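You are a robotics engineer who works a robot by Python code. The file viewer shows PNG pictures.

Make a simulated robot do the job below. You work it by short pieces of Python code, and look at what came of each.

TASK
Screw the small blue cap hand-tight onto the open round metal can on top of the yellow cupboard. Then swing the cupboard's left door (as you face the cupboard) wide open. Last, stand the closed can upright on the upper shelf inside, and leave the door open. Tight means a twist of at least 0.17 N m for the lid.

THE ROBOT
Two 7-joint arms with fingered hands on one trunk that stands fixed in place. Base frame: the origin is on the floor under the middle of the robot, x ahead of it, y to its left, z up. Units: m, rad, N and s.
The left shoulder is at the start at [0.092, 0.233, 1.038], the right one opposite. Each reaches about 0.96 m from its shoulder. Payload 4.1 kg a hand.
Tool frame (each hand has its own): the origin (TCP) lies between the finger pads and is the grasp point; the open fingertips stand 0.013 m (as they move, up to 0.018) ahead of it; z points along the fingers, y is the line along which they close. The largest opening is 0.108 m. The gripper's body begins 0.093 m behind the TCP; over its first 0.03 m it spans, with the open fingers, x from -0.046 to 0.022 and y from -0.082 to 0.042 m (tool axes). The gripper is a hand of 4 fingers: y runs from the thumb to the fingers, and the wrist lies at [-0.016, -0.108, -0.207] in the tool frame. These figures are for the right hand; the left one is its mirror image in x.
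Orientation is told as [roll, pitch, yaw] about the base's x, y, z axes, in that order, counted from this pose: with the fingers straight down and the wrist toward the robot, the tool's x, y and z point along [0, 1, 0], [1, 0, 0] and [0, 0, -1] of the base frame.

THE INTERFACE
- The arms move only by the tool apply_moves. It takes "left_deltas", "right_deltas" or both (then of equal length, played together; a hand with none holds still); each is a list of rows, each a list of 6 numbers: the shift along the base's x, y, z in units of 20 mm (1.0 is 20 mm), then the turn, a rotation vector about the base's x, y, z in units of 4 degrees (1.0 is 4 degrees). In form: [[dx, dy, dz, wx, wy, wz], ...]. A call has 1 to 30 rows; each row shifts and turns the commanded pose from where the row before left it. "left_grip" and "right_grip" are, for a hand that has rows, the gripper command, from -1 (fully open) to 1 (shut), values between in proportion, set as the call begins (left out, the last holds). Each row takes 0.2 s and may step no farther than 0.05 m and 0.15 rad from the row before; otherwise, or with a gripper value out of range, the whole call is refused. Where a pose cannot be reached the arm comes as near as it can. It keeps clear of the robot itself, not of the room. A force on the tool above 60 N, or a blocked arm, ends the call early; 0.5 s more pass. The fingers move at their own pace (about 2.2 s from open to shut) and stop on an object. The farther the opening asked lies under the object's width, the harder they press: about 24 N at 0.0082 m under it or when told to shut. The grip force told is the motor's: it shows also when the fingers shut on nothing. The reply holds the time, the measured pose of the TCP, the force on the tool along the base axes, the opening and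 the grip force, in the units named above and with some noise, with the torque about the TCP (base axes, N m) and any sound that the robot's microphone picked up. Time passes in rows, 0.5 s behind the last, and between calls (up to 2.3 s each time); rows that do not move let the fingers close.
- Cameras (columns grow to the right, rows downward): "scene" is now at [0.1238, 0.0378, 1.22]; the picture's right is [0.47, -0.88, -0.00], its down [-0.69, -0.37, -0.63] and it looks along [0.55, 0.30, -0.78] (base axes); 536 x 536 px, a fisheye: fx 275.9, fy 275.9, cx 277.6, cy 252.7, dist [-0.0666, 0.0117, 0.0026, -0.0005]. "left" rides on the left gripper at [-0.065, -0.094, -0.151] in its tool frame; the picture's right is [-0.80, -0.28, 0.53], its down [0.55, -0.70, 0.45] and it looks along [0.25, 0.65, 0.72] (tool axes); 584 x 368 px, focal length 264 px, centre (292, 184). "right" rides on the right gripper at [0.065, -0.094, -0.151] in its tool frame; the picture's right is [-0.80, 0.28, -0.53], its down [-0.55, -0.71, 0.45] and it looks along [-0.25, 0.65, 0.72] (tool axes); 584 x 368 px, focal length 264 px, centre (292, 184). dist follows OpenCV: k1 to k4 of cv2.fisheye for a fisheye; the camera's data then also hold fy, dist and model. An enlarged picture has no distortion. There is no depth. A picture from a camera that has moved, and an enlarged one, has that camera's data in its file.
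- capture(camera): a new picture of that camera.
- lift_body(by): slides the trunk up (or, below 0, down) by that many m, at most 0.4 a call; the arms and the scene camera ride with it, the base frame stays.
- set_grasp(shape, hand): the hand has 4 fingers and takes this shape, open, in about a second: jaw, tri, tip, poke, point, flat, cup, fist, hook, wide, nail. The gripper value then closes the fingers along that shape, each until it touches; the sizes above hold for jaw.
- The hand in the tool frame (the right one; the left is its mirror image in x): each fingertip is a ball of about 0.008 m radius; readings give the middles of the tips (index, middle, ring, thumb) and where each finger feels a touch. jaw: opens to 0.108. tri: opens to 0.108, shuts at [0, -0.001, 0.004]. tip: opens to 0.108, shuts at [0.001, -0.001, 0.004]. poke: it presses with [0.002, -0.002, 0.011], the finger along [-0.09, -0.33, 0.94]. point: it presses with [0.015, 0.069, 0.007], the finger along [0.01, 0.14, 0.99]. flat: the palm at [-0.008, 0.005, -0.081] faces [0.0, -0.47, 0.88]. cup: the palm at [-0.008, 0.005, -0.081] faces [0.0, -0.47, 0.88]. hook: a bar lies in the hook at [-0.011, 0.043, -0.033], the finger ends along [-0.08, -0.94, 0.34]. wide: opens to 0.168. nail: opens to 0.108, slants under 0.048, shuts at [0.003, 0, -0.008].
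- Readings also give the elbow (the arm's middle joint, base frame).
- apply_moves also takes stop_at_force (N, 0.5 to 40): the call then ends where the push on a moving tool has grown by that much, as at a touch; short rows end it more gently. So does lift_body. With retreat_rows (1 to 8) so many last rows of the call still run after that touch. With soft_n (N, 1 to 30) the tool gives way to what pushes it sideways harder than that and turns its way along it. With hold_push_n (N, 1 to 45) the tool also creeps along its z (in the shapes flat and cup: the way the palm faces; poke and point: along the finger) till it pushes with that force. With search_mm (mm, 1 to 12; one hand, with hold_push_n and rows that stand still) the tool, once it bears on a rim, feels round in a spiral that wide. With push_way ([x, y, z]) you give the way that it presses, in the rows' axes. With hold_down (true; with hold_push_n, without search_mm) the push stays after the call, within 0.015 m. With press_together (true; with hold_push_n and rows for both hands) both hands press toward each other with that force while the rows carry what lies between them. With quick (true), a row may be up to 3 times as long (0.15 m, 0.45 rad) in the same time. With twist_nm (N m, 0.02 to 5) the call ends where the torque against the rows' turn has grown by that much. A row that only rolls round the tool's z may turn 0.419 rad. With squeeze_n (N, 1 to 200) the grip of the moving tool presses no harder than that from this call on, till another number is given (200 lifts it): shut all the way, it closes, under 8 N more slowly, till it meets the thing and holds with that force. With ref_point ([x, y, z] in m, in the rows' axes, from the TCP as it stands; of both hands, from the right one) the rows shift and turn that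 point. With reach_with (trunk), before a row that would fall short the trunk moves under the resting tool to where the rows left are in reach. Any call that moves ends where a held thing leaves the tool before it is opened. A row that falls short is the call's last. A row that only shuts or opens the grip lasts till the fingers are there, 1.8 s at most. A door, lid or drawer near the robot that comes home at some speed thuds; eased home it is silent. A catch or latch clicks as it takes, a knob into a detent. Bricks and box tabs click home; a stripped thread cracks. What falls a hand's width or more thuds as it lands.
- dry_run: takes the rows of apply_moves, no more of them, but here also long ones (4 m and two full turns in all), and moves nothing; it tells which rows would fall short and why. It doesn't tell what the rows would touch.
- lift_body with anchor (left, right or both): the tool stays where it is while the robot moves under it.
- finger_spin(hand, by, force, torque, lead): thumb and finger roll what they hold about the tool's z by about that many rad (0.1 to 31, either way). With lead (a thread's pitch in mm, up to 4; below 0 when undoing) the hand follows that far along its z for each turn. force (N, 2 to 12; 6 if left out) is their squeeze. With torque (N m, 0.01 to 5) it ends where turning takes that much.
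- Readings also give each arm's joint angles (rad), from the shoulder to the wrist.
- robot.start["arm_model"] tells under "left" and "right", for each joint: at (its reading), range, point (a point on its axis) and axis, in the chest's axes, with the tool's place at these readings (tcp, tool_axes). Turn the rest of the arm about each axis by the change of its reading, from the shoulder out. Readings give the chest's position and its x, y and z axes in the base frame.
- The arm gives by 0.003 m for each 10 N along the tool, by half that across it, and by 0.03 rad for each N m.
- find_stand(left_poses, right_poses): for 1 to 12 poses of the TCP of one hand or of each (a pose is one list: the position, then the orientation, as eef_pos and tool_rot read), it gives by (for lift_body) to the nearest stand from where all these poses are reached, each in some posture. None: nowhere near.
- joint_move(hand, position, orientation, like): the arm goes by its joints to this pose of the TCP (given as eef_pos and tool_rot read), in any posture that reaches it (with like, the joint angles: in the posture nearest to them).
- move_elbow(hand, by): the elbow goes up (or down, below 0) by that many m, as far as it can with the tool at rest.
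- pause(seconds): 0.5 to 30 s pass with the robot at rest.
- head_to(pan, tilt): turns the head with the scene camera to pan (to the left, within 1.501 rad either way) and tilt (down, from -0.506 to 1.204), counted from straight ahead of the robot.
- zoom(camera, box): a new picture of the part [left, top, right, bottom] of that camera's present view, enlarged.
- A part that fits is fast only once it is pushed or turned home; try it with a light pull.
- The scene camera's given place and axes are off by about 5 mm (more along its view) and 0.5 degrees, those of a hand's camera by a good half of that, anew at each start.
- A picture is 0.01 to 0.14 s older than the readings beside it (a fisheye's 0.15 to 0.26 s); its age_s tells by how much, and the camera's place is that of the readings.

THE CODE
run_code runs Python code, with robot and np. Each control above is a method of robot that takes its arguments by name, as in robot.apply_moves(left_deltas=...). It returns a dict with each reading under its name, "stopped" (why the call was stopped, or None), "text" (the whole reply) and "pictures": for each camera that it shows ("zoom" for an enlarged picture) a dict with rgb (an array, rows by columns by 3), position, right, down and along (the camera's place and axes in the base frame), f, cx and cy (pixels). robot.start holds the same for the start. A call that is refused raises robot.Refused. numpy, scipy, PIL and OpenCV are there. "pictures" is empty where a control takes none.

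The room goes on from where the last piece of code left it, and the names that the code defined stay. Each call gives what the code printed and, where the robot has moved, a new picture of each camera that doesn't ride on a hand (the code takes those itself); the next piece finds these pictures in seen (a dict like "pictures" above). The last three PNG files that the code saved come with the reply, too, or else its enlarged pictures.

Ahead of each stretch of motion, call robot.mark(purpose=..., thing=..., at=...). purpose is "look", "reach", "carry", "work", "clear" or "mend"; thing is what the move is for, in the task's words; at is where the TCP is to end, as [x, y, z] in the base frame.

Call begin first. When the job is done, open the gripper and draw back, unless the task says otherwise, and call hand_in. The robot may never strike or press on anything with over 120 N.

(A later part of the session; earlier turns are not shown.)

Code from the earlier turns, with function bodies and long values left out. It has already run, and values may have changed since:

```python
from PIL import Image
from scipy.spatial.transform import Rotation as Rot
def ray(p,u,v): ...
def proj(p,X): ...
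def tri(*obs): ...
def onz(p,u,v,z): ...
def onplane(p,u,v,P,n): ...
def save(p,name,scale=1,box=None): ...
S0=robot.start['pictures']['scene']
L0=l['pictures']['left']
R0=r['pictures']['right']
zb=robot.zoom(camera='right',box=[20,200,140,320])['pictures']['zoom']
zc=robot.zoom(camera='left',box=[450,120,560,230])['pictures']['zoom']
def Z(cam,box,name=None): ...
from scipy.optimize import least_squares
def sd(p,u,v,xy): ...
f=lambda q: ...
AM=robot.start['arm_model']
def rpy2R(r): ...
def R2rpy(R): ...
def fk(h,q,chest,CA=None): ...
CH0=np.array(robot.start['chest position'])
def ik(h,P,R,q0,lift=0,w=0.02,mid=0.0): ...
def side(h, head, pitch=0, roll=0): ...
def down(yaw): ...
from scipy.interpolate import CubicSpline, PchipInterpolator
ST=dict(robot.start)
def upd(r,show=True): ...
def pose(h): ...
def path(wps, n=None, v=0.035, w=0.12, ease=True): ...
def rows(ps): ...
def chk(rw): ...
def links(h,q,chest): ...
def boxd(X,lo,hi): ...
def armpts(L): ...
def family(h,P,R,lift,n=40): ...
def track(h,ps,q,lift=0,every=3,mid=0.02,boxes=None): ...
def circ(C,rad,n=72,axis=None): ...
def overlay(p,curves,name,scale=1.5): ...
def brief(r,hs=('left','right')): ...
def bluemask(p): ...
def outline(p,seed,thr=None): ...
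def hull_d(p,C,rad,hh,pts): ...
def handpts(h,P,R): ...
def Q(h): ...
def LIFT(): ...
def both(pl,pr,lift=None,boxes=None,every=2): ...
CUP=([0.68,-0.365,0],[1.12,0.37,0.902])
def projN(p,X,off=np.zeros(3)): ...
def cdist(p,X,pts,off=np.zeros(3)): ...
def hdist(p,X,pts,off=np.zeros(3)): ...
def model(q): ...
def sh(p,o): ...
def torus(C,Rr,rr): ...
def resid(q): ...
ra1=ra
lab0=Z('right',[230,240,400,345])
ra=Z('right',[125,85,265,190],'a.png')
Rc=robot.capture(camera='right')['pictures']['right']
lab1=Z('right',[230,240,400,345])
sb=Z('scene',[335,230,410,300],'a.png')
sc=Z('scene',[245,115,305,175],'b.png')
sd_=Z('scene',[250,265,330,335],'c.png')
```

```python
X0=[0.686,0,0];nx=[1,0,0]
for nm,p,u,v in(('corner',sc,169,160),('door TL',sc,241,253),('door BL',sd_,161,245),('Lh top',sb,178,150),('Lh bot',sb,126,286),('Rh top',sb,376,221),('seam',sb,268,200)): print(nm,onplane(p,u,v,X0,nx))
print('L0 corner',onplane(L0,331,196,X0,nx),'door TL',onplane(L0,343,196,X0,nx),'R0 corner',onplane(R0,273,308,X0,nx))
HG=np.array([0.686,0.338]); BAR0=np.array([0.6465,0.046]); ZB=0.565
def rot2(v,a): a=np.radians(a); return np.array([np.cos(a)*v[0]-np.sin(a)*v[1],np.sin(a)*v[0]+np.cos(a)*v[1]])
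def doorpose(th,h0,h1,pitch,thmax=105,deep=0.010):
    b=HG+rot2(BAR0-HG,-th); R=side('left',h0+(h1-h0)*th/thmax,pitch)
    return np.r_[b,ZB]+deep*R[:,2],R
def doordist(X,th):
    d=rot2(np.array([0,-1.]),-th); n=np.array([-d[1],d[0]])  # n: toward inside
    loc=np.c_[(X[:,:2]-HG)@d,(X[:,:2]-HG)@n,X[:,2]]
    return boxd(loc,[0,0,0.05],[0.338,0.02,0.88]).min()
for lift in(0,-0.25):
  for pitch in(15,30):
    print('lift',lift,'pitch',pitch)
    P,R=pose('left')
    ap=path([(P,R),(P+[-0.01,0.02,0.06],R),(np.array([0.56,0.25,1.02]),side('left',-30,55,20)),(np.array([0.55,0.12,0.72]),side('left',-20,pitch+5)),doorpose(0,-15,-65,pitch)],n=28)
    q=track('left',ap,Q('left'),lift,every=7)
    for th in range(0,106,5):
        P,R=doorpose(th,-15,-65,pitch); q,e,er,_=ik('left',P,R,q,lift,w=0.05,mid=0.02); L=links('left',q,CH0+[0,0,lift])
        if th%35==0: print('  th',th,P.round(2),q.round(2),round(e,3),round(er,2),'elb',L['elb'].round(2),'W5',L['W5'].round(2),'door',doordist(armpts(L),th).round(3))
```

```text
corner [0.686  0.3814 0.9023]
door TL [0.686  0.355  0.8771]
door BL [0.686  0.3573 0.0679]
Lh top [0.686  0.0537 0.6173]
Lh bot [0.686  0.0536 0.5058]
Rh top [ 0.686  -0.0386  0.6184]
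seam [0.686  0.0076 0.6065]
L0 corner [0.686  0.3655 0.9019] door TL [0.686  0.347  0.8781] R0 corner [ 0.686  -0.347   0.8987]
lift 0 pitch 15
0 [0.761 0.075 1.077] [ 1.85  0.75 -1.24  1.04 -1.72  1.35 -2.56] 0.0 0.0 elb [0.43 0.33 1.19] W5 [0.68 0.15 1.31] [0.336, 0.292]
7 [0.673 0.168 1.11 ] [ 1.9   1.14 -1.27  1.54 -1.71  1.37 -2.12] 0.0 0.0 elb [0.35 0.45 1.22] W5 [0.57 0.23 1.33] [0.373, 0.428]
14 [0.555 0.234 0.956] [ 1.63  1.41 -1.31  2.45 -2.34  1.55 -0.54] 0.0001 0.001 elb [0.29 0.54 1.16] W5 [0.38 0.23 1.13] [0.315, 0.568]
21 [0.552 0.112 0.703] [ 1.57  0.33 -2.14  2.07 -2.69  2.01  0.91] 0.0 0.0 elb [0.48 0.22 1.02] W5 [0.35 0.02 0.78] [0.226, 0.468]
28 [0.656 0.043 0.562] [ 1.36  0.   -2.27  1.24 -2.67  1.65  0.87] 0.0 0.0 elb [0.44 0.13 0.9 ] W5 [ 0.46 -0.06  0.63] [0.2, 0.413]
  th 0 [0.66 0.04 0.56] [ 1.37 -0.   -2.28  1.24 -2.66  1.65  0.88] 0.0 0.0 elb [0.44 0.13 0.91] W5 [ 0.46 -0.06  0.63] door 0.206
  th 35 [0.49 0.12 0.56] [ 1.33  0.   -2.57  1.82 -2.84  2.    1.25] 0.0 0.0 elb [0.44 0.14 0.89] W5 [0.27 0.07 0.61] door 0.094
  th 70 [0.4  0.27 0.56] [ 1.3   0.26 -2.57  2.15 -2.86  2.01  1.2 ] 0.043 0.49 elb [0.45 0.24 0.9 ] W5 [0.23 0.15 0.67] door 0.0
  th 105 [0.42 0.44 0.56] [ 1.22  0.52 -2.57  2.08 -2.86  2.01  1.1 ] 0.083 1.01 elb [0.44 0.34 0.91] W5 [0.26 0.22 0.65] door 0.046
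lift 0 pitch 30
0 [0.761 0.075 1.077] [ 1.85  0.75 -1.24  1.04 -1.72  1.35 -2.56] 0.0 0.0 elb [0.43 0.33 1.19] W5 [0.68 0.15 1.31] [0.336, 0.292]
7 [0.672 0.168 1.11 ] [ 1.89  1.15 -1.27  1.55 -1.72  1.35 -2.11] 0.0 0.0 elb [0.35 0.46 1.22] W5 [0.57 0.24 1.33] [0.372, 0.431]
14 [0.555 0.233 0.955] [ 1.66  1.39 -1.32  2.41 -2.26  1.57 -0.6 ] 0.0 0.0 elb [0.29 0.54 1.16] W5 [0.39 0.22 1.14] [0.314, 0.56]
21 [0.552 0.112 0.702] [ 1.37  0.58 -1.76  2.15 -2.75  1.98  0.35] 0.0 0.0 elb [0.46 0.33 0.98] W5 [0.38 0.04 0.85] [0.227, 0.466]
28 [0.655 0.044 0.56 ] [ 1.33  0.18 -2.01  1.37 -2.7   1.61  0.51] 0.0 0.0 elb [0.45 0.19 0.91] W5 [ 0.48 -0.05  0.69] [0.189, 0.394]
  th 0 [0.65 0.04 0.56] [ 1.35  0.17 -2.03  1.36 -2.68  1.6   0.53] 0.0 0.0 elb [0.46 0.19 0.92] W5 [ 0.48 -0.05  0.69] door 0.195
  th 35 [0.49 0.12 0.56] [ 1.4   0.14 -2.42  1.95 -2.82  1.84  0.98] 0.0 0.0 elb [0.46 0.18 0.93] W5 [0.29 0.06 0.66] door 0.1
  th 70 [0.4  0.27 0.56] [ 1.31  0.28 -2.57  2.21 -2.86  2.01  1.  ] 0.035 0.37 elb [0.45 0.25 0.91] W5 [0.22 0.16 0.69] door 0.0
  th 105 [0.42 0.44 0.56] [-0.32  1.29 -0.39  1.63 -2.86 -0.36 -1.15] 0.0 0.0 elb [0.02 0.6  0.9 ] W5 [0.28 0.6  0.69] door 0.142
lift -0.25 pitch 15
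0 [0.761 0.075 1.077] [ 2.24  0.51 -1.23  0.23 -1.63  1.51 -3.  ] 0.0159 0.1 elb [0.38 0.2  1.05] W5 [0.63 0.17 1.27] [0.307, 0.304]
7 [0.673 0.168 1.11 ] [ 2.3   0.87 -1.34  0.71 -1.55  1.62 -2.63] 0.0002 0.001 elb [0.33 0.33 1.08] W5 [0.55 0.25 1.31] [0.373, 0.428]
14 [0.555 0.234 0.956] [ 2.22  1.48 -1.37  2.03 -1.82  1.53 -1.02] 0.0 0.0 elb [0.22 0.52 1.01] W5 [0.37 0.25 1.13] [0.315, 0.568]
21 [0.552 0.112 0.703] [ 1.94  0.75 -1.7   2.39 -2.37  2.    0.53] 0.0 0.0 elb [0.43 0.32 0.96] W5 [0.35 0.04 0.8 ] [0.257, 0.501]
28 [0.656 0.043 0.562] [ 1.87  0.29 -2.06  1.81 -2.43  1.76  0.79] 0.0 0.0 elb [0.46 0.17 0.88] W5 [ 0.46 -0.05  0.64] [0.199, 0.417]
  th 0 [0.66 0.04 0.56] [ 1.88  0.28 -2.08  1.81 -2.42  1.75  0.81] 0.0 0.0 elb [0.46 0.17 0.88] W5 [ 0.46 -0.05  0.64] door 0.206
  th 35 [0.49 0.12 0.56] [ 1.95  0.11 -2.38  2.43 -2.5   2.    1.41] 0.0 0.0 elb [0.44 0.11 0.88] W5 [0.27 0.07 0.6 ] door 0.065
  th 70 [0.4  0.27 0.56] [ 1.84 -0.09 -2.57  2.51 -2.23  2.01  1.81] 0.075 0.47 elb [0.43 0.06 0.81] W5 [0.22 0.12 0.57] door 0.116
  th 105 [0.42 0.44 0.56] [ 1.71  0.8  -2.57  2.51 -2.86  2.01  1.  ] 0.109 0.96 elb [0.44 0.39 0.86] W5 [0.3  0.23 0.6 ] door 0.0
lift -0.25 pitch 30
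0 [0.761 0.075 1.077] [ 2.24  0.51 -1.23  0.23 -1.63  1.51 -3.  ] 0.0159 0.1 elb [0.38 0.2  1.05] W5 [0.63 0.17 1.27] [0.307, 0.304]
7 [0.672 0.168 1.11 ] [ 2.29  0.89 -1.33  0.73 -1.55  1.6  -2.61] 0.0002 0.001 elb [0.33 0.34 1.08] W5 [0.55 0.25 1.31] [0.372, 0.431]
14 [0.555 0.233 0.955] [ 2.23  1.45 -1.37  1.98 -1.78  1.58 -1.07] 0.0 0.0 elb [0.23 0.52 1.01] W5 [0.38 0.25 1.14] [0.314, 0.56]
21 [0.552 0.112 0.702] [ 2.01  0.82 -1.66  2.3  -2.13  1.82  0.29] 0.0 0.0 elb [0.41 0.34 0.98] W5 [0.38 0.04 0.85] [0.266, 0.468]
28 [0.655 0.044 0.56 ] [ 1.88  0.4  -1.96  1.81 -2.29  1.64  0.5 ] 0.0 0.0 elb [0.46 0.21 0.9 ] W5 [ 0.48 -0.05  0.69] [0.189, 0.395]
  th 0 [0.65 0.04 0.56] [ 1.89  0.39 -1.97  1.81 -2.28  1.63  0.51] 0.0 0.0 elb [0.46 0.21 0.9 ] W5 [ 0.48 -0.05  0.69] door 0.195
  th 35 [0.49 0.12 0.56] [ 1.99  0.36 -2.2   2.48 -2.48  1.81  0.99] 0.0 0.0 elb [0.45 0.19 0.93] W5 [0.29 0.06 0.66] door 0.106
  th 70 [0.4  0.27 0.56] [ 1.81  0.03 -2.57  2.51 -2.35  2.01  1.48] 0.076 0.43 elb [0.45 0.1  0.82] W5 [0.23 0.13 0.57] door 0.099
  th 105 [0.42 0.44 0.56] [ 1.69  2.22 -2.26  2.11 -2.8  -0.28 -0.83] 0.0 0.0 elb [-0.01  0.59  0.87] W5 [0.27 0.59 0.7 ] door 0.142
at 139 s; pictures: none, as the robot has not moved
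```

```python
HG=np.array([0.686,0.346])
rgL=np.array(AM['left']['range'])
def margin(q,rg=rgL): return np.minimum(q-rg[:,0],rg[:,1]-q).min()
def ik3(h,P,R,q0,q3,lift):
    rg=np.array(AM[h]['range']); ch=CH0+[0,0,lift]; q0=np.clip(q0,rg[:,0]+1e-3,rg[:,1]-1e-3)
    def f(q):
        p,r_,_=fk(h,q,ch)
        return np.r_[(p-P)*10,Rot.from_matrix(r_@R.T).as_rotvec()*2,0.01*(q-q0),0.08*(q[2]-q3)]
    s=least_squares(f,q0,bounds=(rg[:,0],rg[:,1]),max_nfev=40); p,r_,_=fk(h,s.x,ch)
    return s.x,np.linalg.norm(p-P),np.linalg.norm(Rot.from_matrix(r_@R.T).as_rotvec())
import time; t0=time.time()
for lift in(0,-0.15):
 for pitch in(30,45):
  for h0,h1 in((-20,-85),(-20,-120)):
    print('lift',lift,'pitch',pitch,h0,h1)
    q=np.array([1.0,0.6,-1.2,1.4,-2.7,1.5,0.0])
    for th in range(0,106,7):
        P,R=doorpose(th,h0,h1,pitch); q,e,er=ik3('left',P,R,q,-1.2,lift); L=links('left',q,CH0+[0,0,lift])
        if th%21==0: print('  th',th,q.round(2),round(e,3),round(er,2),'elb',L['elb'].round(2),'W5',L['W5'].round(2),'door',doordist(armpts(L),th).round(3),'m',margin(q).round(2))
print(time.time()-t0)
```

```text
lift 0 pitch 30 -20 -85
  th 0 [ 1.27  0.26 -1.92  1.45 -2.86  1.61  0.42] 0.0 0.0 elb [0.45 0.23 0.9 ] W5 [ 0.48 -0.03  0.69] door 0.197 m 0.0
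  th 21 [ 1.41  0.2  -2.29  1.82 -2.86  1.71  0.79] 0.0 0.0 elb [0.46 0.2  0.94] W5 [0.35 0.03 0.68] door 0.15 m 0.0
  th 42 [ 1.43  0.08 -2.57  2.06 -2.86  1.87  1.05] 0.011 0.12 elb [0.45 0.16 0.93] W5 [0.26 0.1  0.67] door 0.057 m 0.0
  th 63 [ 1.36  0.2  -2.57  2.24 -2.86  1.99  0.93] 0.043 0.44 elb [0.46 0.21 0.92] W5 [0.22 0.14 0.7 ] door 0.0 m 0.0
  th 84 [ 1.38  0.42 -2.57  2.33 -2.86  1.87  0.7 ] 0.075 0.8 elb [0.46 0.29 0.95] W5 [0.24 0.19 0.73] door 0.033 m 0.0
  th 105 [ 0.27  1.44 -1.2   1.38 -2.69 -0.82 -1.26] 0.0 0.0 elb [0.14 0.61 0.95] W5 [0.33 0.66 0.69] door 0.167 m 0.17
lift 0 pitch 30 -20 -120
  th 0 [ 1.27  0.26 -1.92  1.45 -2.86  1.61  0.42] 0.0 0.0 elb [0.45 0.23 0.9 ] W5 [ 0.48 -0.03  0.69] door 0.197 m 0.0
  th 21 [ 1.5   0.09 -2.47  1.84 -2.86  1.64  0.94] 0.0 0.0 elb [0.46 0.16 0.96] W5 [0.34 0.05 0.67] door 0.145 m 0.0
  th 42 [ 1.49  0.05 -2.57  2.11 -2.86  1.81  0.96] 0.027 0.3 elb [0.46 0.15 0.95] W5 [0.26 0.1  0.69] door 0.051 m 0.0
  th 63 [ 1.48  0.17 -2.57  2.33 -2.86  1.84  0.73] 0.066 0.68 elb [0.47 0.19 0.96] W5 [0.23 0.14 0.74] door 0.012 m 0.0
  th 84 [ 0.39  1.41 -1.29  1.6  -2.86 -0.7  -1.27] 0.0 0.0 elb [0.16 0.61 0.95] W5 [0.36 0.56 0.68] door 0.195 m 0.0
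  th 105 [ 0.84  1.22 -1.89  0.97 -2.86 -1.35 -1.27] 0.0 0.0 elb [0.27 0.56 0.94] W5 [0.46 0.67 0.68] door 0.166 m 0.0
lift 0 pitch 45 -20 -85
  th 0 [ 1.13  0.37 -1.58  1.48 -2.86  1.61 -0.06] 0.0 0.0 elb [0.44 0.28 0.87] W5 [ 0.51 -0.02  0.74] door 0.177 m 0.0
  th 21 [ 1.27  0.44 -1.95  1.89 -2.86  1.64  0.24] 0.0 0.0 elb [0.45 0.3  0.92] W5 [0.39 0.03 0.73] door 0.163 m 0.0
  th 42 [ 1.52  0.14 -2.57  2.13 -2.86  1.67  0.88] 0.001 0.02 elb [0.47 0.17 0.97] W5 [0.28 0.11 0.7 ] door 0.061 m 0.0
  th 63 [ 1.44  0.27 -2.57  2.29 -2.86  1.79  0.7 ] 0.03 0.32 elb [0.47 0.23 0.96] W5 [0.24 0.15 0.72] door 0.0 m 0.0
  th 84 [-0.32  1.32 -0.44  1.99 -2.86  0.08 -1.37] 0.0 0.0 elb [0.03 0.61 0.91] W5 [0.28 0.5  0.73] door 0.153 m 0.0
  th 105 [ 0.3   1.55 -1.2   1.58 -2.7  -0.5  -1.39] 0.0 0.0 elb [0.13 0.62 0.99] W5 [0.33 0.63 0.73] door 0.146 m 0.16
lift 0 pitch 45 -20 -120
  th 0 [ 1.13  0.37 -1.58  1.48 -2.86  1.61 -0.06] 0.0 0.0 elb [0.44 0.28 0.87] W5 [ 0.51 -0.02  0.74] door 0.177 m 0.0
  th 21 [ 1.39  0.4  -2.12  1.91 -2.86  1.53  0.35] 0.0 0.0 elb [0.47 0.27 0.96] W5 [0.39 0.05 0.73] door 0.157 m 0.0
  th 42 [ 1.57  0.12 -2.57  2.16 -2.86  1.61  0.76] 0.015 0.18 elb [0.47 0.16 0.99] W5 [0.28 0.11 0.72] door 0.055 m 0.0
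  th 63 [ 1.56  0.26 -2.57  2.33 -2.86  1.61  0.45] 0.048 0.54 elb [0.47 0.21 1.  ] W5 [0.26 0.15 0.75] door 0.005 m 0.0
  th 84 [ 0.47  1.5  -1.35  1.79 -2.86 -0.39 -1.39] 0.0 0.0 elb [0.16 0.61 0.98] W5 [0.36 0.53 0.73] door 0.175 m 0.0
  th 105 [ 1.    1.34 -2.03  1.25 -2.86 -1.02 -1.45] 0.0 0.0 elb [0.26 0.58 1.  ] W5 [0.44 0.64 0.73] door 0.175 m 0.0
lift -0.15 pitch 30 -20 -85
  th 0 [ 1.34  0.49 -1.59  1.82 -2.86  1.82  0.13] 0.0 0.0 elb [0.46 0.3  0.81] W5 [ 0.47 -0.01  0.7 ] door 0.197 m 0.0
  th 21 [ 1.51  0.53 -1.93  2.21 -2.86  1.86  0.44] 0.0 0.0 elb [0.47 0.3  0.87] W5 [0.36 0.04 0.69] door 0.169 m 0.0
  th 42 [ 1.75  0.13 -2.57  2.46 -2.86  1.95  1.17] 0.002 0.02 elb [0.47 0.14 0.91] W5 [0.25 0.13 0.65] door 0.035 m 0.0
  th 63 [ 1.63  0.26 -2.57  2.51 -2.86  2.01  1.01] 0.053 0.36 elb [0.48 0.2  0.88] W5 [0.23 0.16 0.65] door 0.001 m 0.0
  th 84 [ 1.55  0.47 -2.57  2.51 -2.86  2.01  0.78] 0.09 0.75 elb [0.47 0.29 0.87] W5 [0.24 0.19 0.65] door 0.015 m 0.0
  th 105 [ 0.36  1.8  -1.2   1.72 -2.62 -0.76 -1.16] 0.0 0.0 elb [0.11 0.62 0.94] W5 [0.33 0.65 0.69] door 0.167 m 0.24
lift -0.15 pitch 30 -20 -120
  th 0 [ 1.34  0.49 -1.59  1.82 -2.86  1.82  0.13] 0.0 0.0 elb [0.46 0.3  0.81] W5 [ 0.47 -0.01  0.7 ] door 0.197 m 0.0
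  th 21 [ 1.67  0.45 -2.14  2.23 -2.86  1.73  0.62] 0.0 0.0 elb [0.47 0.26 0.92] W5 [0.35 0.06 0.68] door 0.16 m 0.0
  th 42 [ 1.8   0.08 -2.57  2.49 -2.86  1.91  1.11] 0.02 0.19 elb [0.46 0.12 0.92] W5 [0.25 0.13 0.67] door 0.031 m 0.0
  th 63 [ 1.66  0.16 -2.57  2.51 -2.86  2.01  0.88] 0.078 0.6 elb [0.47 0.16 0.88] W5 [0.22 0.14 0.65] door 0.025 m 0.0
  th 84 [ 0.5   1.75 -1.24  1.95 -2.84 -0.63 -1.09] 0.0 0.0 elb [0.13 0.62 0.92] W5 [0.36 0.56 0.69] door 0.195 m 0.02
  th 105 [ 1.31  1.51 -2.21  1.37 -2.86 -1.28 -1.17] 0.0 0.0 elb [0.24 0.59 0.93] W5 [0.45 0.66 0.69] door 0.195 m 0.0
lift -0.15 pitch 45 -20 -85
  th 0 [ 1.13  0.5  -1.23  1.79 -2.86  1.88 -0.35] 0.0 0.0 elb [0.44 0.33 0.75] W5 [0.51 0.   0.75] door 0.178 m 0.0
  th 21 [ 1.13  0.69 -1.38  2.22 -2.86  1.89 -0.26] 0.0 0.0 elb [0.42 0.39 0.77] W5 [0.39 0.06 0.74] door 0.172 m 0.0
  th 42 [ 1.66  0.62 -2.2   2.51 -2.86  1.73  0.44] 0.002 0.01 elb [0.46 0.32 0.93] W5 [0.3  0.13 0.72] door 0.13 m 0.0
  th 63 [ 1.64  0.31 -2.57  2.51 -2.86  1.93  0.79] 0.05 0.28 elb [0.48 0.22 0.89] W5 [0.24 0.16 0.66] door 0.0 m 0.0
  th 84 [ 1.89  2.04 -2.57  2.33 -2.86  0.12 -1.  ] 0.02 0.09 elb [0.06 0.61 0.97] W5 [0.29 0.48 0.77] door 0.157 m 0.0
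  th 105 [ 0.44  1.9  -1.2   1.89 -2.74 -0.46 -1.16] 0.0 0.0 elb [0.1  0.61 0.97] W5 [0.33 0.61 0.74] door 0.146 m 0.12
lift -0.15 pitch 45 -20 -120
  th 0 [ 1.13  0.5  -1.23  1.79 -2.86  1.88 -0.35] 0.0 0.0 elb [0.44 0.33 0.75] W5 [0.51 0.   0.75] door 0.178 m 0.0
  th 21 [ 1.17  0.75 -1.44  2.25 -2.86  1.75 -0.28] 0.0 0.0 elb [0.42 0.41 0.79] W5 [0.39 0.08 0.75] door 0.177 m 0.0
  th 42 [ 1.93  0.16 -2.57  2.51 -2.86  1.63  0.92] 0.009 0.1 elb [0.45 0.13 0.98] W5 [0.27 0.13 0.7 ] door 0.054 m 0.0
  th 63 [ 0.21  1.61 -0.73  2.45 -2.86  0.44 -1.02] 0.0 0.0 elb [0.12 0.62 0.87] W5 [0.31 0.38 0.74] door 0.175 m 0.0
  th 84 [ 1.17  1.82 -1.9   2.09 -2.86 -0.37 -1.21] 0.001 0.02 elb [0.13 0.61 0.97] W5 [0.35 0.52 0.73] door 0.176 m 0.0
  th 105 [ 1.65  1.55 -2.55  1.54 -2.86 -1.02 -1.33] 0.0 0.0 elb [0.23 0.58 0.98] W5 [0.44 0.64 0.73] door 0.175 m 0.0
7.856695175170898
at 139 s; pictures: none, as the robot has not moved
```

```python
def doorpose(th,h0,h1,pitch,thmax=105,deep=0.010,roll=0):
    b=HG+rot2(BAR0-HG,-th); R=side('left',h0+(h1-h0)*th/thmax,pitch,roll)
    return np.r_[b,ZB]+deep*R[:,2],R
for lift in(0,-0.15):
 for pitch in(20,35):
  for h0,h1,roll,q0 in((-20,-90,0,[1.0,0.6,-0.9,1.4,0,-1.5,2.6]),(10,-70,180,[1.0,0.6,-0.9,1.4,0,-0.5,-0.4]),(10,-70,180,[1.0,0.6,-0.9,1.4,-2.5,0.5,2.4])):
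    print('lift',lift,'pitch',pitch,h0,h1,roll)
    q=np.array(q0)
    for th in range(0,106,7):
        P,R=doorpose(th,h0,h1,pitch,roll=roll); q,e,er=ik3('left',P,R,q,-0.8,lift); L=links('left',q,CH0+[0,0,lift])
        if th%35==0: print('  th',th,q.round(2),round(e,3),round(er,2),'elb',L['elb'].round(2),'W5',L['W5'].round(2),'door',doordist(armpts(L),th).round(3),'m',margin(q).round(2))
```

```text
lift 0 pitch 20 -20 -90 0
  th 0 [ 0.23  0.04 -0.77  1.24 -1.17 -1.08  3.  ] 0.0 0.0 elb [0.18 0.23 0.65] W5 [0.41 0.01 0.55] door 0.206 m 0.0
  th 35 [-0.17  0.48 -0.8   1.77 -1.23 -0.68  3.  ] 0.0 0.0 elb [0.03 0.4  0.67] W5 [0.25 0.18 0.55] door 0.199 m 0.0
  th 70 [-0.51  0.75 -0.43  1.98  0.3   0.11  1.47] 0.0 0.0 elb [-0.09  0.48  0.76] W5 [0.18 0.36 0.61] door 0.19 m 0.53
  th 105 [-0.1   1.19 -0.81  1.27  0.12  0.99  1.97] 0.0 0.0 elb [0.06 0.59 0.85] W5 [0.25 0.63 0.58] door 0.18 m 1.02
lift 0 pitch 20 10 -70 180
  th 0 [ 0.23  0.29 -0.79  1.5  -0.66 -0.32 -0.26] 0.0 0.0 elb [0.19 0.32 0.66] W5 [0.42 0.1  0.59] door 0.189 m 0.7
  th 35 [-0.01  0.78 -0.84  2.07  0.67 -0.16 -1.55] 0.0 0.0 elb [0.09 0.49 0.73] W5 [0.29 0.24 0.66] door 0.194 m 0.44
  th 70 [-0.21  0.97 -0.25  1.89  2.22 -1.05 -3.  ] 0.0 0.0 elb [0.03 0.55 0.8 ] W5 [0.34 0.47 0.71] door 0.197 m 0.0
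  th 105 [ 0.05  0.84  0.11  1.35  2.   -2.01 -3.  ] 0.02 0.17 elb [0.12 0.53 0.77] W5 [0.44 0.62 0.74] door 0.168 m 0.0
lift 0 pitch 20 10 -70 180
  th 0 [ 0.24  0.31 -0.49  1.57 -2.86  0.33  1.9 ] 0.0 0.0 elb [0.19 0.34 0.67] W5 [0.48 0.18 0.65] door 0.189 m 0.0
  th 35 [ 0.32  0.98 -1.    1.9  -2.86 -0.05  2.3 ] 0.0 0.0 elb [0.19 0.54 0.8 ] W5 [0.39 0.3  0.68] door 0.194 m 0.0
  th 70 [ 0.77  1.31 -1.74  1.68 -2.86 -0.86  2.28] 0.0 0.0 elb [0.24 0.58 0.95] W5 [0.39 0.48 0.68] door 0.197 m 0.0
  th 105 [ 1.01  1.01 -2.34  0.8  -2.86 -1.79  2.14] 0.0 0.0 elb [0.33 0.51 0.92] W5 [0.5  0.64 0.67] door 0.094 m 0.0
lift 0 pitch 35 -20 -90 0
  th 0 [ 0.3   0.06 -0.83  1.36 -0.83 -1.27  2.65] 0.0 0.0 elb [0.21 0.23 0.66] W5 [ 0.42 -0.01  0.61] door 0.192 m 0.35
  th 35 [-0.17  0.41 -0.8   1.93 -0.82 -0.87  2.38] 0.0 0.0 elb [0.03 0.37 0.66] W5 [0.25 0.14 0.61] door 0.184 m 0.58
  th 70 [-0.48  0.84 -0.45  1.95 -0.7  -0.07  2.4 ] 0.0 0.0 elb [-0.07  0.51  0.78] W5 [0.19 0.39 0.61] door 0.175 m 0.56
  th 105 [-0.14  1.32 -0.81  1.5   0.15  0.69  1.81] 0.0 0.0 elb [0.06 0.61 0.9 ] W5 [0.25 0.61 0.63] door 0.165 m 1.01
lift 0 pitch 35 10 -70 180
  th 0 [ 0.31  0.34 -0.82  1.66 -0.06 -0.6  -0.59] 0.0 0.0 elb [0.22 0.34 0.67] W5 [0.43 0.09 0.66] door 0.167 m 0.74
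  th 35 [ 0.05  0.79 -0.81  2.14  0.7  -0.46 -1.33] 0.0 0.0 elb [0.11 0.49 0.73] W5 [0.31 0.23 0.7 ] door 0.173 m 0.37
  th 70 [ 0.15  1.32 -0.8   1.99  2.39 -0.7  -2.89] 0.0 0.0 elb [0.13 0.6  0.91] W5 [0.37 0.43 0.75] door 0.177 m 0.11
  th 105 [ 0.1   0.89  0.01  1.37  1.89 -2.01 -3.  ] 0.004 0.04 elb [0.14 0.54 0.78] W5 [0.46 0.6  0.75] door 0.155 m 0.0
lift 0 pitch 35 10 -70 180
  th 0 [ 0.5   0.53 -0.78  1.62 -2.86  0.56  2.48] 0.0 0.0 elb [0.28 0.4  0.73] W5 [0.52 0.17 0.72] door 0.165 m 0.0
  th 35 [ 0.15  0.85 -0.8   1.81 -1.59  0.32  1.02] 0.0 0.0 elb [0.15 0.51 0.76] W5 [0.39 0.31 0.64] door 0.173 m 0.71
  th 70 [-0.    1.2  -0.8   1.71 -0.7   0.84 -0.08] 0.0 0.0 elb [0.09 0.59 0.86] W5 [0.32 0.49 0.64] door 0.177 m 0.81
  th 105 [ 0.28  1.14 -0.8   0.94 -0.87  1.75 -0.49] 0.0 0.0 elb [0.17 0.57 0.85] W5 [0.42 0.68 0.65] door 0.178 m 0.25
lift -0.15 pitch 20 -20 -90 0
  th 0 [ 0.35  0.11 -0.83  1.67 -0.9  -1.37  2.63] 0.0 0.0 elb [0.22 0.25 0.51] W5 [ 0.42 -0.01  0.56] door 0.206 m 0.37
  th 35 [-0.13  0.48 -0.8   2.25 -0.8  -0.95  2.42] 0.0 0.0 elb [0.04 0.4  0.52] W5 [0.25 0.14 0.56] door 0.199 m 0.27
  th 70 [-0.6   0.93 -0.27  2.27 -0.35 -0.05  2.31] 0.0 0.0 elb [-0.09  0.53  0.67] W5 [0.19 0.39 0.57] door 0.19 m 0.25
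  th 105 [-0.19  1.63 -0.8   1.74  0.46  0.89  1.85] 0.0 0.0 elb [0.07 0.62 0.86] W5 [0.25 0.62 0.59] door 0.18 m 0.77
lift -0.15 pitch 20 10 -70 180
  th 0 [ 0.37  0.4  -0.81  1.94 -0.22 -0.76 -0.57] 0.0 0.0 elb [0.24 0.36 0.54] W5 [0.42 0.09 0.6 ] door 0.189 m 0.57
  th 35 [ 0.08  0.95 -0.8   2.39  0.3  -0.36 -0.97] 0.0 0.0 elb [0.12 0.54 0.63] W5 [0.29 0.25 0.62] door 0.194 m 0.13
  th 70 [-0.05  1.52 -0.8   2.05 -0.18  0.78 -0.51] 0.0 0.0 elb [0.08 0.62 0.82] W5 [0.29 0.49 0.6 ] door 0.197 m 0.47
  th 105 [ 0.25  1.38 -0.8   1.2  -0.52  1.83 -0.52] 0.0 0.0 elb [0.15 0.61 0.78] W5 [0.41 0.69 0.6 ] door 0.196 m 0.18
lift -0.15 pitch 20 10 -70 180
  th 0 [ 0.36  0.39 -0.44  1.93 -2.86  0.76  2.06] 0.0 0.0 elb [0.24 0.36 0.54] W5 [0.49 0.17 0.66] door 0.189 m 0.0
  th 35 [ 0.4   1.16 -0.85  2.21 -2.47  0.17  2.14] 0.0 0.0 elb [0.2  0.57 0.72] W5 [0.39 0.31 0.67] door 0.194 m 0.3
  th 70 [ 1.16  1.62 -1.93  2.04 -2.86 -0.8   2.45] 0.0 0.01 elb [0.2  0.6  0.93] W5 [0.39 0.48 0.69] door 0.197 m 0.0
  th 105 [ 1.43  1.26 -2.57  1.21 -2.86 -1.76  2.21] 0.005 0.05 elb [0.32 0.54 0.92] W5 [0.5  0.65 0.66] door 0.121 m 0.0
lift -0.15 pitch 35 -20 -90 0
  th 0 [ 0.44  0.1  -0.83  1.73 -0.66 -1.61  2.38] 0.0 0.0 elb [0.26 0.24 0.53] W5 [ 0.43 -0.03  0.61] door 0.192 m 0.4
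  th 35 [-0.05  0.4  -0.8   2.36 -0.58 -1.29  2.03] 0.0 0.0 elb [0.07 0.37 0.51] W5 [0.26 0.12 0.62] door 0.184 m 0.16
  th 70 [-0.42  1.41 -0.54  2.31 -0.87 -0.39  3.  ] 0.0 0.0 elb [0.01 0.61 0.8 ] W5 [0.2  0.42 0.61] door 0.175 m 0.0
  th 105 [-0.21  1.78 -0.8   1.91  0.58  0.66  1.63] 0.0 0.0 elb [0.08 0.62 0.92] W5 [0.25 0.6  0.64] door 0.165 m 0.61
lift -0.15 pitch 35 10 -70 180
  th 0 [ 0.49  0.46 -0.81  2.01  0.11 -0.98 -0.52] 0.0 0.0 elb [0.28 0.37 0.57] W5 [0.43 0.09 0.66] door 0.167 m 0.51
  th 35 [ 0.23  1.   -0.8   2.46  0.58 -0.63 -0.89] 0.0 0.0 elb [0.17 0.54 0.65] W5 [0.31 0.25 0.68] door 0.173 m 0.06
  th 70 [ 0.33  1.67 -0.8   2.25  2.69 -0.65 -2.86] 0.0 0.0 elb [0.13 0.62 0.9 ] W5 [0.36 0.43 0.75] door 0.177 m 0.15
  th 105 [ 0.16  1.4  -0.3   1.58  2.45 -1.76 -3.  ] 0.0 0.0 elb [0.13 0.61 0.8 ] W5 [0.46 0.61 0.75] door 0.178 m 0.0
lift -0.15 pitch 35 10 -70 180
  th 0 [ 0.73  0.69 -0.8   1.91 -2.71  0.87  2.64] 0.0 0.0 elb [0.34 0.43 0.67] W5 [0.52 0.16 0.73] door 0.165 m 0.15
  th 35 [ 0.44  1.13 -0.81  2.16 -1.97  0.41  1.86] 0.0 0.0 elb [0.22 0.57 0.72] W5 [0.42 0.31 0.68] door 0.173 m 0.35
  th 70 [ 0.06  1.57 -0.8   2.06 -0.45  0.73 -0.04] 0.0 0.0 elb [0.1  0.62 0.84] W5 [0.32 0.49 0.64] door 0.177 m 0.45
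  th 105 [ 0.29  1.46 -0.8   1.32 -0.64  1.71 -0.31] 0.0 0.0 elb [0.15 0.61 0.81] W5 [0.43 0.68 0.65] door 0.178 m 0.29
at 139 s; pictures: none, as the robot has not moved
```

```python
def jpath(qa,qb,lift=0,n=11,th=0):
    Ar=np.vstack([armpts(links('right',Q('right'),CH0+[0,0,lift])),handpts('right',*pose('right'))])
    Pa=fk('left',qa,CH0+[0,0,lift])[0];Pb=fk('left',qb,CH0+[0,0,lift])[0]; tot=0;Rp=None
    for s in np.linspace(0,1,n):
        q=qa+(qb-qa)*s; P,R,_=fk('left',q,CH0+[0,0,lift]); A=np.vstack([armpts(links('left',q,CH0+[0,0,lift])),handpts('left',P,R)])
        d=Pb-Pa; dev=np.linalg.norm(np.cross(P-Pa,d))/np.linalg.norm(d)
        if Rp is not None: tot+=Rot.from_matrix(R@Rp.T).magnitude()
        Rp=R
        print('   ',round(s,1),P.round(2),'dev',dev.round(2),'cup',boxd(A,*CUP).min().round(3),'rarm',np.linalg.norm(A[:,None]-Ar[None],axis=2).min().round(3),'z',R[:,2].round(2))
    print('   total turn',tot)
qa=ik3('left',np.array([0.56,0.33,1.10]),down(10),Q('left'),-1.0,0)[0]; print(qa.round(2))
for nm,h0,h1,roll,q0,pitch in(('nat',-20,-68,0,[0.3,0.06,-0.83,1.36,-0.83,-1.27,2.65],30),('mir',10,-68,180,[0.31,0.34,-0.82,1.66,-0.06,-0.6,-0.59],25)):
    P,R=doorpose(0,h0,h1,pitch,roll=roll); qb=ik3('left',P-0.10*R[:,2],R,np.array(q0),-0.8,0)[0]; print(nm,qb.round(2))
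    jpath(qa,qb)
    for mid in(0.0,0.02,0.06):
        q=qb; out=[]
        for s in np.linspace(0.1,0,5): q=ik('left',P-s*R[:,2],R,q,0,w=0.05,mid=mid)[0]
        for th in range(0,106,3):
            P1,R1=doorpose(th,h0,h1,pitch,roll=roll); q1,e,er,_=ik('left',P1,R1,q,0,w=0.05,mid=mid); out.append((abs(q1-q).max(),e,margin(q1))); q=q1
            if th%21==0: print('    mid',mid,th,q.round(2),links('left',q,CH0)['elb'].round(2))
        o=np.array(out); print('    maxstep',o[:,0].max().round(2),'err',o[:,1].max().round(4),'margin',o[:,2].min().round(2))
```

```text
[ 1.68  1.51 -1.    1.75 -1.62  1.6  -2.34]
nat [ 0.06  0.1  -0.8   1.71 -0.99 -1.28  2.55]
    0.0 [0.56 0.33 1.1 ] dev 0.0 cup 0.193 rarm 0.212 z [-0.  0. -1.]
    0.1 [0.61 0.22 1.05] dev 0.09 cup 0.108 rarm 0.092 z [ 0.03 -0.47 -0.88]
    0.2 [0.64 0.12 1.01] dev 0.16 cup 0.039 rarm 0.023 z [ 0.05 -0.85 -0.52]
    0.3 [0.65 0.05 0.99] dev 0.22 cup 0.023 rarm 0.014 z [ 0.17 -0.98 -0.04]
    0.4 [0.67 0.01 0.97] dev 0.25 cup 0.0 rarm 0.027 z [ 0.45 -0.83  0.33]
    0.5 [ 0.68 -0.01  0.93] dev 0.25 cup 0.0 rarm 0.015 z [ 0.77 -0.5   0.39]
    0.6 [ 0.69 -0.    0.88] dev 0.23 cup 0.0 rarm 0.059 z [ 0.97 -0.22  0.13]
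    0.7 [0.68 0.   0.82] dev 0.19 cup 0.0 rarm 0.086 z [ 0.96 -0.12 -0.24]
    0.8 [0.66 0.02 0.75] dev 0.15 cup 0.0 rarm 0.132 z [ 0.84 -0.21 -0.5 ]
    0.9 [0.63 0.04 0.68] dev 0.08 cup 0.0 rarm 0.193 z [ 0.77 -0.33 -0.55]
    1.0 [0.57 0.07 0.61] dev 0.0 cup 0.063 rarm 0.219 z [ 0.81 -0.3  -0.5 ]
   total turn 7.284498855620454
    mid 0.0 0 [ 0.25  0.03 -0.77  1.32 -0.97 -1.17  2.73] [0.19 0.22 0.65]
    mid 0.0 21 [ 0.01  0.23 -0.86  1.69 -0.98 -1.09  2.65] [0.09 0.31 0.64]
    mid 0.0 42 [-0.19  0.54 -0.87  1.93 -0.99 -0.9   2.71] [0.02 0.41 0.68]
    mid 0.0 63 [-0.39  0.83 -0.68  1.96 -1.16 -0.53  3.  ] [-0.04  0.5   0.76]
    mid 0.0 84 [-0.59  0.57 -0.03  1.79 -1.14  0.3   2.79] [-0.12  0.43  0.74]
    mid 0.0 105 [-0.44  0.69  0.1   1.47 -0.93  0.7   2.63] [-0.06  0.48  0.75]
    maxstep 0.16 err 0.0001 margin 0.0
    mid 0.02 0 [ 0.23 -0.   -0.73  1.32 -1.   -1.14  2.71] [0.18 0.21 0.65]
    mid 0.02 21 [-0.05  0.16 -0.77  1.68 -1.03 -1.    2.58] [0.07 0.28 0.64]
    mid 0.02 42 [-0.31  0.37 -0.69  1.92 -1.   -0.73  2.53] [-0.03  0.36  0.67]
    mid 0.02 63 [-0.54  0.53 -0.43  1.98 -0.89 -0.29  2.47] [-0.11  0.41  0.72]
    mid 0.02 84 [-0.59  0.7  -0.21  1.86 -0.6   0.11  2.33] [-0.12  0.47  0.77]
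    mid 0.02 105 [-0.47  0.93 -0.2   1.56 -0.35  0.47  2.24] [-0.05  0.54  0.81]
    maxstep 0.07 err 0.0 margin 0.29
    mid 0.06 0 [ 0.21 -0.03 -0.68  1.31 -1.04 -1.1   2.69] [0.17 0.2  0.65]
    mid 0.06 21 [-0.11  0.08 -0.68  1.67 -1.07 -0.91  2.51] [0.05 0.25 0.63]
    mid 0.06 42 [-0.42  0.17 -0.53  1.92 -0.95 -0.55  2.26] [-0.07  0.28  0.66]
    mid 0.06 63 [-0.58  0.38 -0.36  2.04 -0.5  -0.28  1.94] [-0.13  0.36  0.71]
    mid 0.06 84 [-0.6   0.73 -0.27  1.97 -0.06 -0.01  1.8 ] [-0.12  0.48  0.77]
    mid 0.06 105 [-0.45  1.13 -0.43  1.71  0.34  0.37  1.69] [-0.03  0.58  0.86]
    maxstep 0.07 err 0.0001 margin 0.32
mir [ 0.05  0.26 -0.8   1.9  -0.37 -0.62 -0.68]
    0.0 [0.56 0.33 1.1 ] dev 0.0 cup 0.193 rarm 0.212 z [-0.  0. -1.]
    0.1 [0.58 0.23 1.04] dev 0.06 cup 0.107 rarm 0.102 z [-0.1  -0.29 -0.95]
    0.2 [0.57 0.14 0.99] dev 0.11 cup 0.053 rarm 0.036 z [-0.24 -0.58 -0.78]
    0.3 [0.56 0.06 0.96] dev 0.16 cup 0.06 rarm 0.014 z [-0.35 -0.81 -0.47]
    0.4 [0.55 0.   0.95] dev 0.21 cup 0.052 rarm 0.026 z [-0.33 -0.94 -0.06]
    0.5 [ 0.56 -0.03  0.95] dev 0.23 cup 0.057 rarm 0.03 z [-0.15 -0.93  0.33]
    0.6 [ 0.59 -0.03  0.93] dev 0.23 cup 0.052 rarm 0.014 z [ 0.18 -0.78  0.59]
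    0.7 [ 0.61 -0.02  0.88] dev 0.2 cup 0.037 rarm 0.057 z [ 0.56 -0.54  0.63]
    0.8 [0.63 0.   0.81] dev 0.15 cup 0.027 rarm 0.102 z [ 0.87 -0.25  0.42]
    0.9 [0.62 0.02 0.71] dev 0.08 cup 0.052 rarm 0.199 z [1.   0.   0.03]
    1.0 [0.57 0.03 0.6 ] dev 0.0 cup 0.073 rarm 0.278 z [ 0.89  0.16 -0.42]
   total turn 4.758644999840481
    mid 0.0 0 [ 0.21  0.24 -0.72  1.59 -0.27 -0.43 -0.67] [0.18 0.31 0.65]
    mid 0.0 21 [ 0.12  0.6  -0.91  1.88 -0.13 -0.28 -0.68] [0.14 0.43 0.69]
    mid 0.0 42 [ 0.08  0.97 -1.04  1.98 -0.06  0.07 -0.69] [0.11 0.54 0.78]
    mid 0.0 63 [ 0.14  1.26 -1.18  1.86 -0.09  0.56 -0.7 ] [0.12 0.59 0.88]
    mid 0.0 84 [ 0.28  1.34 -1.3   1.51 -0.21  1.11 -0.7 ] [0.14 0.6  0.91]
    mid 0.0 105 [ 0.49  1.21 -1.43  0.91 -0.36  1.69 -0.81] [0.21 0.58 0.89]
    maxstep 0.11 err 0.0 margin 0.32
    mid 0.02 0 [ 0.21  0.25 -0.73  1.59 -0.29 -0.43 -0.64] [0.18 0.31 0.65]
    mid 0.02 21 [ 0.12  0.6  -0.92  1.87 -0.16 -0.28 -0.64] [0.14 0.44 0.69]
    mid 0.02 42 [ 0.08  0.97 -1.03  1.97 -0.11  0.08 -0.64] [0.11 0.54 0.78]
    mid 0.02 63 [ 0.11  1.24 -1.13  1.85 -0.14  0.57 -0.65] [0.11 0.59 0.87]
    mid 0.02 84 [ 0.24  1.33 -1.24  1.5  -0.25  1.11 -0.67] [0.14 0.6  0.91]
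    mid 0.02 105 [ 0.47  1.2  -1.38  0.9  -0.39  1.7  -0.8 ] [0.2  0.58 0.88]
    maxstep 0.11 err 0.0 margin 0.31
    mid 0.06 0 [ 0.25  0.3  -0.8   1.57 -0.38 -0.42 -0.48] [0.19 0.33 0.66]
    mid 0.06 21 [ 0.16  0.64 -0.96  1.84 -0.33 -0.25 -0.44] [0.15 0.44 0.7 ]
    mid 0.06 42 [ 0.06  0.95 -0.99  1.91 -0.37  0.13 -0.39] [0.11 0.53 0.77]
    mid 0.06 63 [-0.    1.17 -0.94  1.79 -0.38  0.63 -0.45] [0.09 0.58 0.85]
    mid 0.06 84 [ 0.13  1.28 -1.04  1.48 -0.37  1.15 -0.58] [0.12 0.6  0.89]
    mid 0.06 105 [ 0.47  1.2  -1.39  0.91 -0.38  1.69 -0.8 ] [0.2  0.58 0.88]
    maxstep 0.11 err 0.0001 margin 0.31
at 139 s; pictures: none, as the robot has not moved
```

```python
CH=np.array(ST['chest position'])
Ar=np.vstack([armpts(links('right',Q('right'),CH)),handpts('right',*pose('right')),np.linspace([0.765,0.08,0.91],[0.765,0.08,1.08],6)])
FRONT=([0.64,-0.365,0],[1.12,0.37,0.902])
def fkall(q,ch=None):
    ch=CH if ch is None else ch
    P,R,_=fk('left',q,ch); L=links('left',q,ch); return P,R,np.vstack([armpts(L)[::2],handpts('left',P,R)]),L
H0,H1,PITCH=8,-66,25
Pd,Rd=doorpose(0,H0,H1,PITCH,roll=180)
Ppre=Pd-0.085*Rd[:,2]
qb=ik3('left',Ppre,Rd,np.array([0.05,0.26,-0.8,1.9,-0.37,-0.62,-0.68]),-1.0,LIFT())[0]
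P,R=pose('left'); Pa=P+[-0.01,0.035,0.055]
qa=ik3('left',Pa,R,Q('left'),-1.2,LIFT())[0]
print(qa.round(2),qb.round(2))
N=12
def unpack(x): return np.vstack([qa,x.reshape(N-1,7),qb])
def cost(x):
    Qs=unpack(x); F=[fkall(q) for q in Qs]; e=[np.diff(Qs,axis=0).ravel()*0.5,np.diff(Qs,2,axis=0).ravel()*1.0]
    Ps=np.array([f[0] for f in F]); e+=[np.diff(Ps,axis=0).ravel()*5,np.diff(Ps,2,axis=0).ravel()*10]
    e.append(np.concatenate([Rot.from_matrix(b[1]@a[1].T).as_rotvec() for a,b in zip(F[:-1],F[1:])])*1.0)
    for i in range(1,N):
        A=F[i][2]; c1=0.08 if i<N-1 else 0.06; c2=min(0.15,0.06+0.03*i)
        e.append([20*max(0,c1-boxd(A,*CUP).min()),20*max(0,c2-np.linalg.norm(A[:,None]-Ar[None],axis=2).min()),0.5*(Qs[i][2]+1.05),20*max(0,0.33-A[16:,0].min()),3*max(0,0.2-margin(Qs[i]))])
    return np.concatenate(e)
x0=np.linspace(qa,qb,N+1); x0[:,1]+=1.1*np.sin(np.linspace(0,np.pi,N+1)); x0[:,3]+=0.5*np.sin(np.linspace(0,np.pi,N+1))
t0=time.time(); s=least_squares(cost,x0[1:-1].ravel(),max_nfev=25); print(time.time()-t0,s.cost)
Qs=unpack(s.x); Rp=None;tot=0
for q in Qs:
    P,R,A,L=fkall(q)
    if Rp is not None: tot+=Rot.from_matrix(R@Rp.T).magnitude()
    Rp=R
    print(q.round(2),P.round(2),'z',R[:,2].round(2),'cup',boxd(A,*CUP).min().round(3),'r',np.linalg.norm(A[:,None]-Ar[None],axis=2).min().round(3),'elb',L['elb'].round(2))
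print(tot)
```

```text
[ 1.91  0.81 -1.2   0.99 -1.68  1.42 -2.65] [ 0.22  0.46 -0.98  1.85 -0.49 -0.61 -0.29]
21.661227464675903 2.0846164780586625
[ 1.91  0.81 -1.2   0.99 -1.68  1.42 -2.65] [0.75 0.11 1.13] z [ 0.04  0.02 -1.  ] cup 0.217 r 0.047 elb [0.42 0.35 1.21]
[ 1.76  1.08 -1.15  1.22 -1.54  1.32 -2.51] [0.72 0.19 1.11] z [ 0.02 -0.22 -0.98] cup 0.191 r 0.082 elb [0.38 0.45 1.18]
[ 1.62  1.31 -1.11  1.41 -1.41  1.19 -2.3 ] [0.69 0.24 1.09] z [ 0.04 -0.46 -0.89] cup 0.159 r 0.119 elb [0.32 0.52 1.15]
[ 1.47  1.5  -1.08  1.59 -1.27  1.04 -2.06] [0.65 0.27 1.07] z [ 0.07 -0.67 -0.74] cup 0.12 r 0.144 elb [0.26 0.56 1.13]
[ 1.32  1.64 -1.07  1.77 -1.14  0.88 -1.82] [0.61 0.28 1.04] z [ 0.11 -0.83 -0.55] cup 0.08 r 0.152 elb [0.21 0.59 1.13]
[ 1.15  1.73 -1.07  1.93 -1.02  0.71 -1.57] [0.57 0.26 1.  ] z [ 0.18 -0.93 -0.34] cup 0.077 r 0.16 elb [0.17 0.6  1.12]
[ 0.97  1.74 -1.09  2.06 -0.91  0.52 -1.34] [0.55 0.24 0.96] z [ 0.29 -0.95 -0.12] cup 0.076 r 0.162 elb [0.16 0.6  1.1 ]
[ 0.79  1.65 -1.1   2.14 -0.84  0.31 -1.14] [0.54 0.21 0.9 ] z [ 0.45 -0.89  0.07] cup 0.099 r 0.162 elb [0.18 0.61 1.07]
[ 0.63  1.48 -1.11  2.16 -0.78  0.1  -0.96] [0.54 0.18 0.84] z [ 0.63 -0.75  0.19] cup 0.112 r 0.155 elb [0.2 0.6 1. ]
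[ 0.49  1.25 -1.11  2.14 -0.72 -0.1  -0.79] [0.55 0.15 0.78] z [ 0.82 -0.54  0.21] cup 0.098 r 0.17 elb [0.21 0.58 0.9 ]
[ 0.38  0.99 -1.09  2.08 -0.65 -0.28 -0.62] [0.56 0.11 0.72] z [ 0.95 -0.29  0.1 ] cup 0.092 r 0.2 elb [0.21 0.54 0.81]
[ 0.29  0.72 -1.05  1.99 -0.58 -0.45 -0.46] [0.57 0.07 0.66] z [ 0.99 -0.05 -0.13] cup 0.088 r 0.253 elb [0.2  0.47 0.73]
[ 0.22  0.46 -0.98  1.85 -0.49 -0.61 -0.29] [0.58 0.04 0.6 ] z [ 0.9   0.13 -0.42] cup 0.061 r 0.281 elb [0.18 0.38 0.67]
4.74698234237169
at 139 s; pictures: none, as the robot has not moved
```

```python
spl=CubicSpline(np.linspace(0,1,N+1),Qs)
def fkp(q):
    P,R,_=fk('left',q,CH); return P,R
P,R=pose('left')
def resample(ps,n,v=0.04,w=0.14,e0=0.15,e1=0.15):
    Pn=np.array([p for p,_ in ps]); Rs=Rot.from_matrix([r_ for _,r_ in ps])
    seg=np.maximum(np.linalg.norm(np.diff(Pn,axis=0),axis=1)/v,(Rs[1:]*Rs[:-1].inv()).magnitude()/w)+1e-6
    t=np.r_[0,np.cumsum(seg)]
    uu=np.linspace(0,1,1001); vel=np.minimum(1,np.minimum((uu+.04)/(e0+1e-6),(1.04-uu)/(e1+1e-6))); s_=np.cumsum(vel); s_=(s_-s_[0])/(s_[-1]-s_[0])
    tt=np.clip(np.interp(np.linspace(0,1,n+1),uu,s_)*t[-1],0,t[-1])
    from scipy.spatial.transform import Slerp
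    return list(zip(np.c_[[np.interp(tt,t,Pn[:,k]) for k in range(3)]].T,Slerp(t,Rs)(tt).as_matrix()))
main=[fkp(spl(u)) for u in np.linspace(0,1,121)]
lift_off=path([(P,R),(P+[0,0.002,0.028],R),main[0],main[4]],n=30,ease=False)
TR=lift_off+main[5:]
arc=[doorpose(th,H0,H1,PITCH,roll=180) for th in np.linspace(0,105,9)]
ps=resample(TR,20,e0=0,e1=0)+arc
print(robot.dry_run(left_deltas=rows(ps))['text'])
full=resample(TR,40,e0=0.1,e1=0.1); print(chk(rows(full)))
print(robot.dry_run(left_deltas=rows(full[:31]))['text'])
```

```text
every row is in reach
left fingertips at the last pose, as now bent (base frame): [[0.387, 0.439, 0.559], [0.397, 0.494, 0.591], [0.4, 0.496, 0.61], [0.438, 0.462, 0.561]]
(40, np.float64(0.037), np.float64(0.131))
every row is in reach
left fingertips at the last pose, as now bent (base frame): [[0.553, 0.111, 0.737], [0.506, 0.151, 0.757], [0.491, 0.146, 0.769], [0.562, 0.148, 0.778]]
at 139 s; pictures: scene
```

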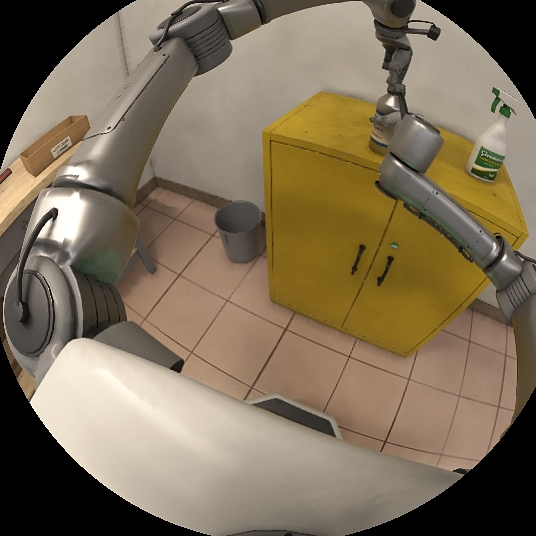

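```python
robot.mark(purpose='reach',thing="cupboard's left door handle",at=list(map(float,Pd)))
r=upd(robot.apply_moves(left_deltas=rows(full[:29]),left_grip=-0.4,squeeze_n=200),False); brief(r)
rcap=Z('right',[125,85,265,190],'a.png')
Lc=robot.capture(camera='left')['pictures']['left']; save(Lc,'b.png',1.5)
print(full[28][0], R2rpy(full[28][1]))
```

```text
t 145.7 stopped: None
left {'eef_pos': [0.5472, 0.1539, 0.7912], 'tool_rot': [1.969, 1.002, -1.858], 'force': [0.1, -0.3, -0.1], 'wrist_torque': [0.02, 0.03, -0.03], 'opening': 0.0756, 'grip_force': 0.0, 'shape': 'tip', 'fingertips': [[0.0011, 0.0451, 0.0038], [0.0101, -0.0038, -0.0517], [0.0275, -0.0069, -0.06], [0.0055, -0.0465, 0.0039]], 'joint angles': [0.494, 1.285, -1.103, 2.169, -0.623, -0.084, -0.929], 'elbow': [0.205, 0.5876, 0.9197], "joints allow a turn about the tool's z of": [2.967, -4.712]}
right {'eef_pos': [0.7638, 0.0807, 0.9878], 'tool_rot': [1.224, 0.002, -0.752], 'force': [0.2, 0.5, 0.0], 'wrist_torque': [-0.02, 0.04, 0.0], 'opening': 0.0564, 'grip_force': 21.8, 'shape': 'jaw', 'fingertips': [[0.0089, 0.0363, 0.0039], [-0.0083, 0.0398, 0.0044], [-0.0261, 0.0419, -0.0001], [-0.0037, -0.0372, 0.0022]], 'touch': [[0.0092, 0.0318, 0.0026], [-0.01, 0.0348, 0.0017], [-0.0257, 0.0357, 0.0003], [-0.0042, -0.0328, 0.0017]], 'joint angles': [1.201, 0.431, -1.026, 1.747, 0.052, -1.377, 2.635], 'elbow': [0.4534, -0.2939, 0.9212]}
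{'trunk travel left (down, up)': [-0.523, 0.417], 'chest position': [0.0046, 0.001, 1.0176], 'head pan, tilt': [0.489, 0.89]}
[0.5491 0.1517 0.7915] [ 1.9778  1.0056 -1.8459]
at 146 s; pictures: scene, a.png, b.png
```

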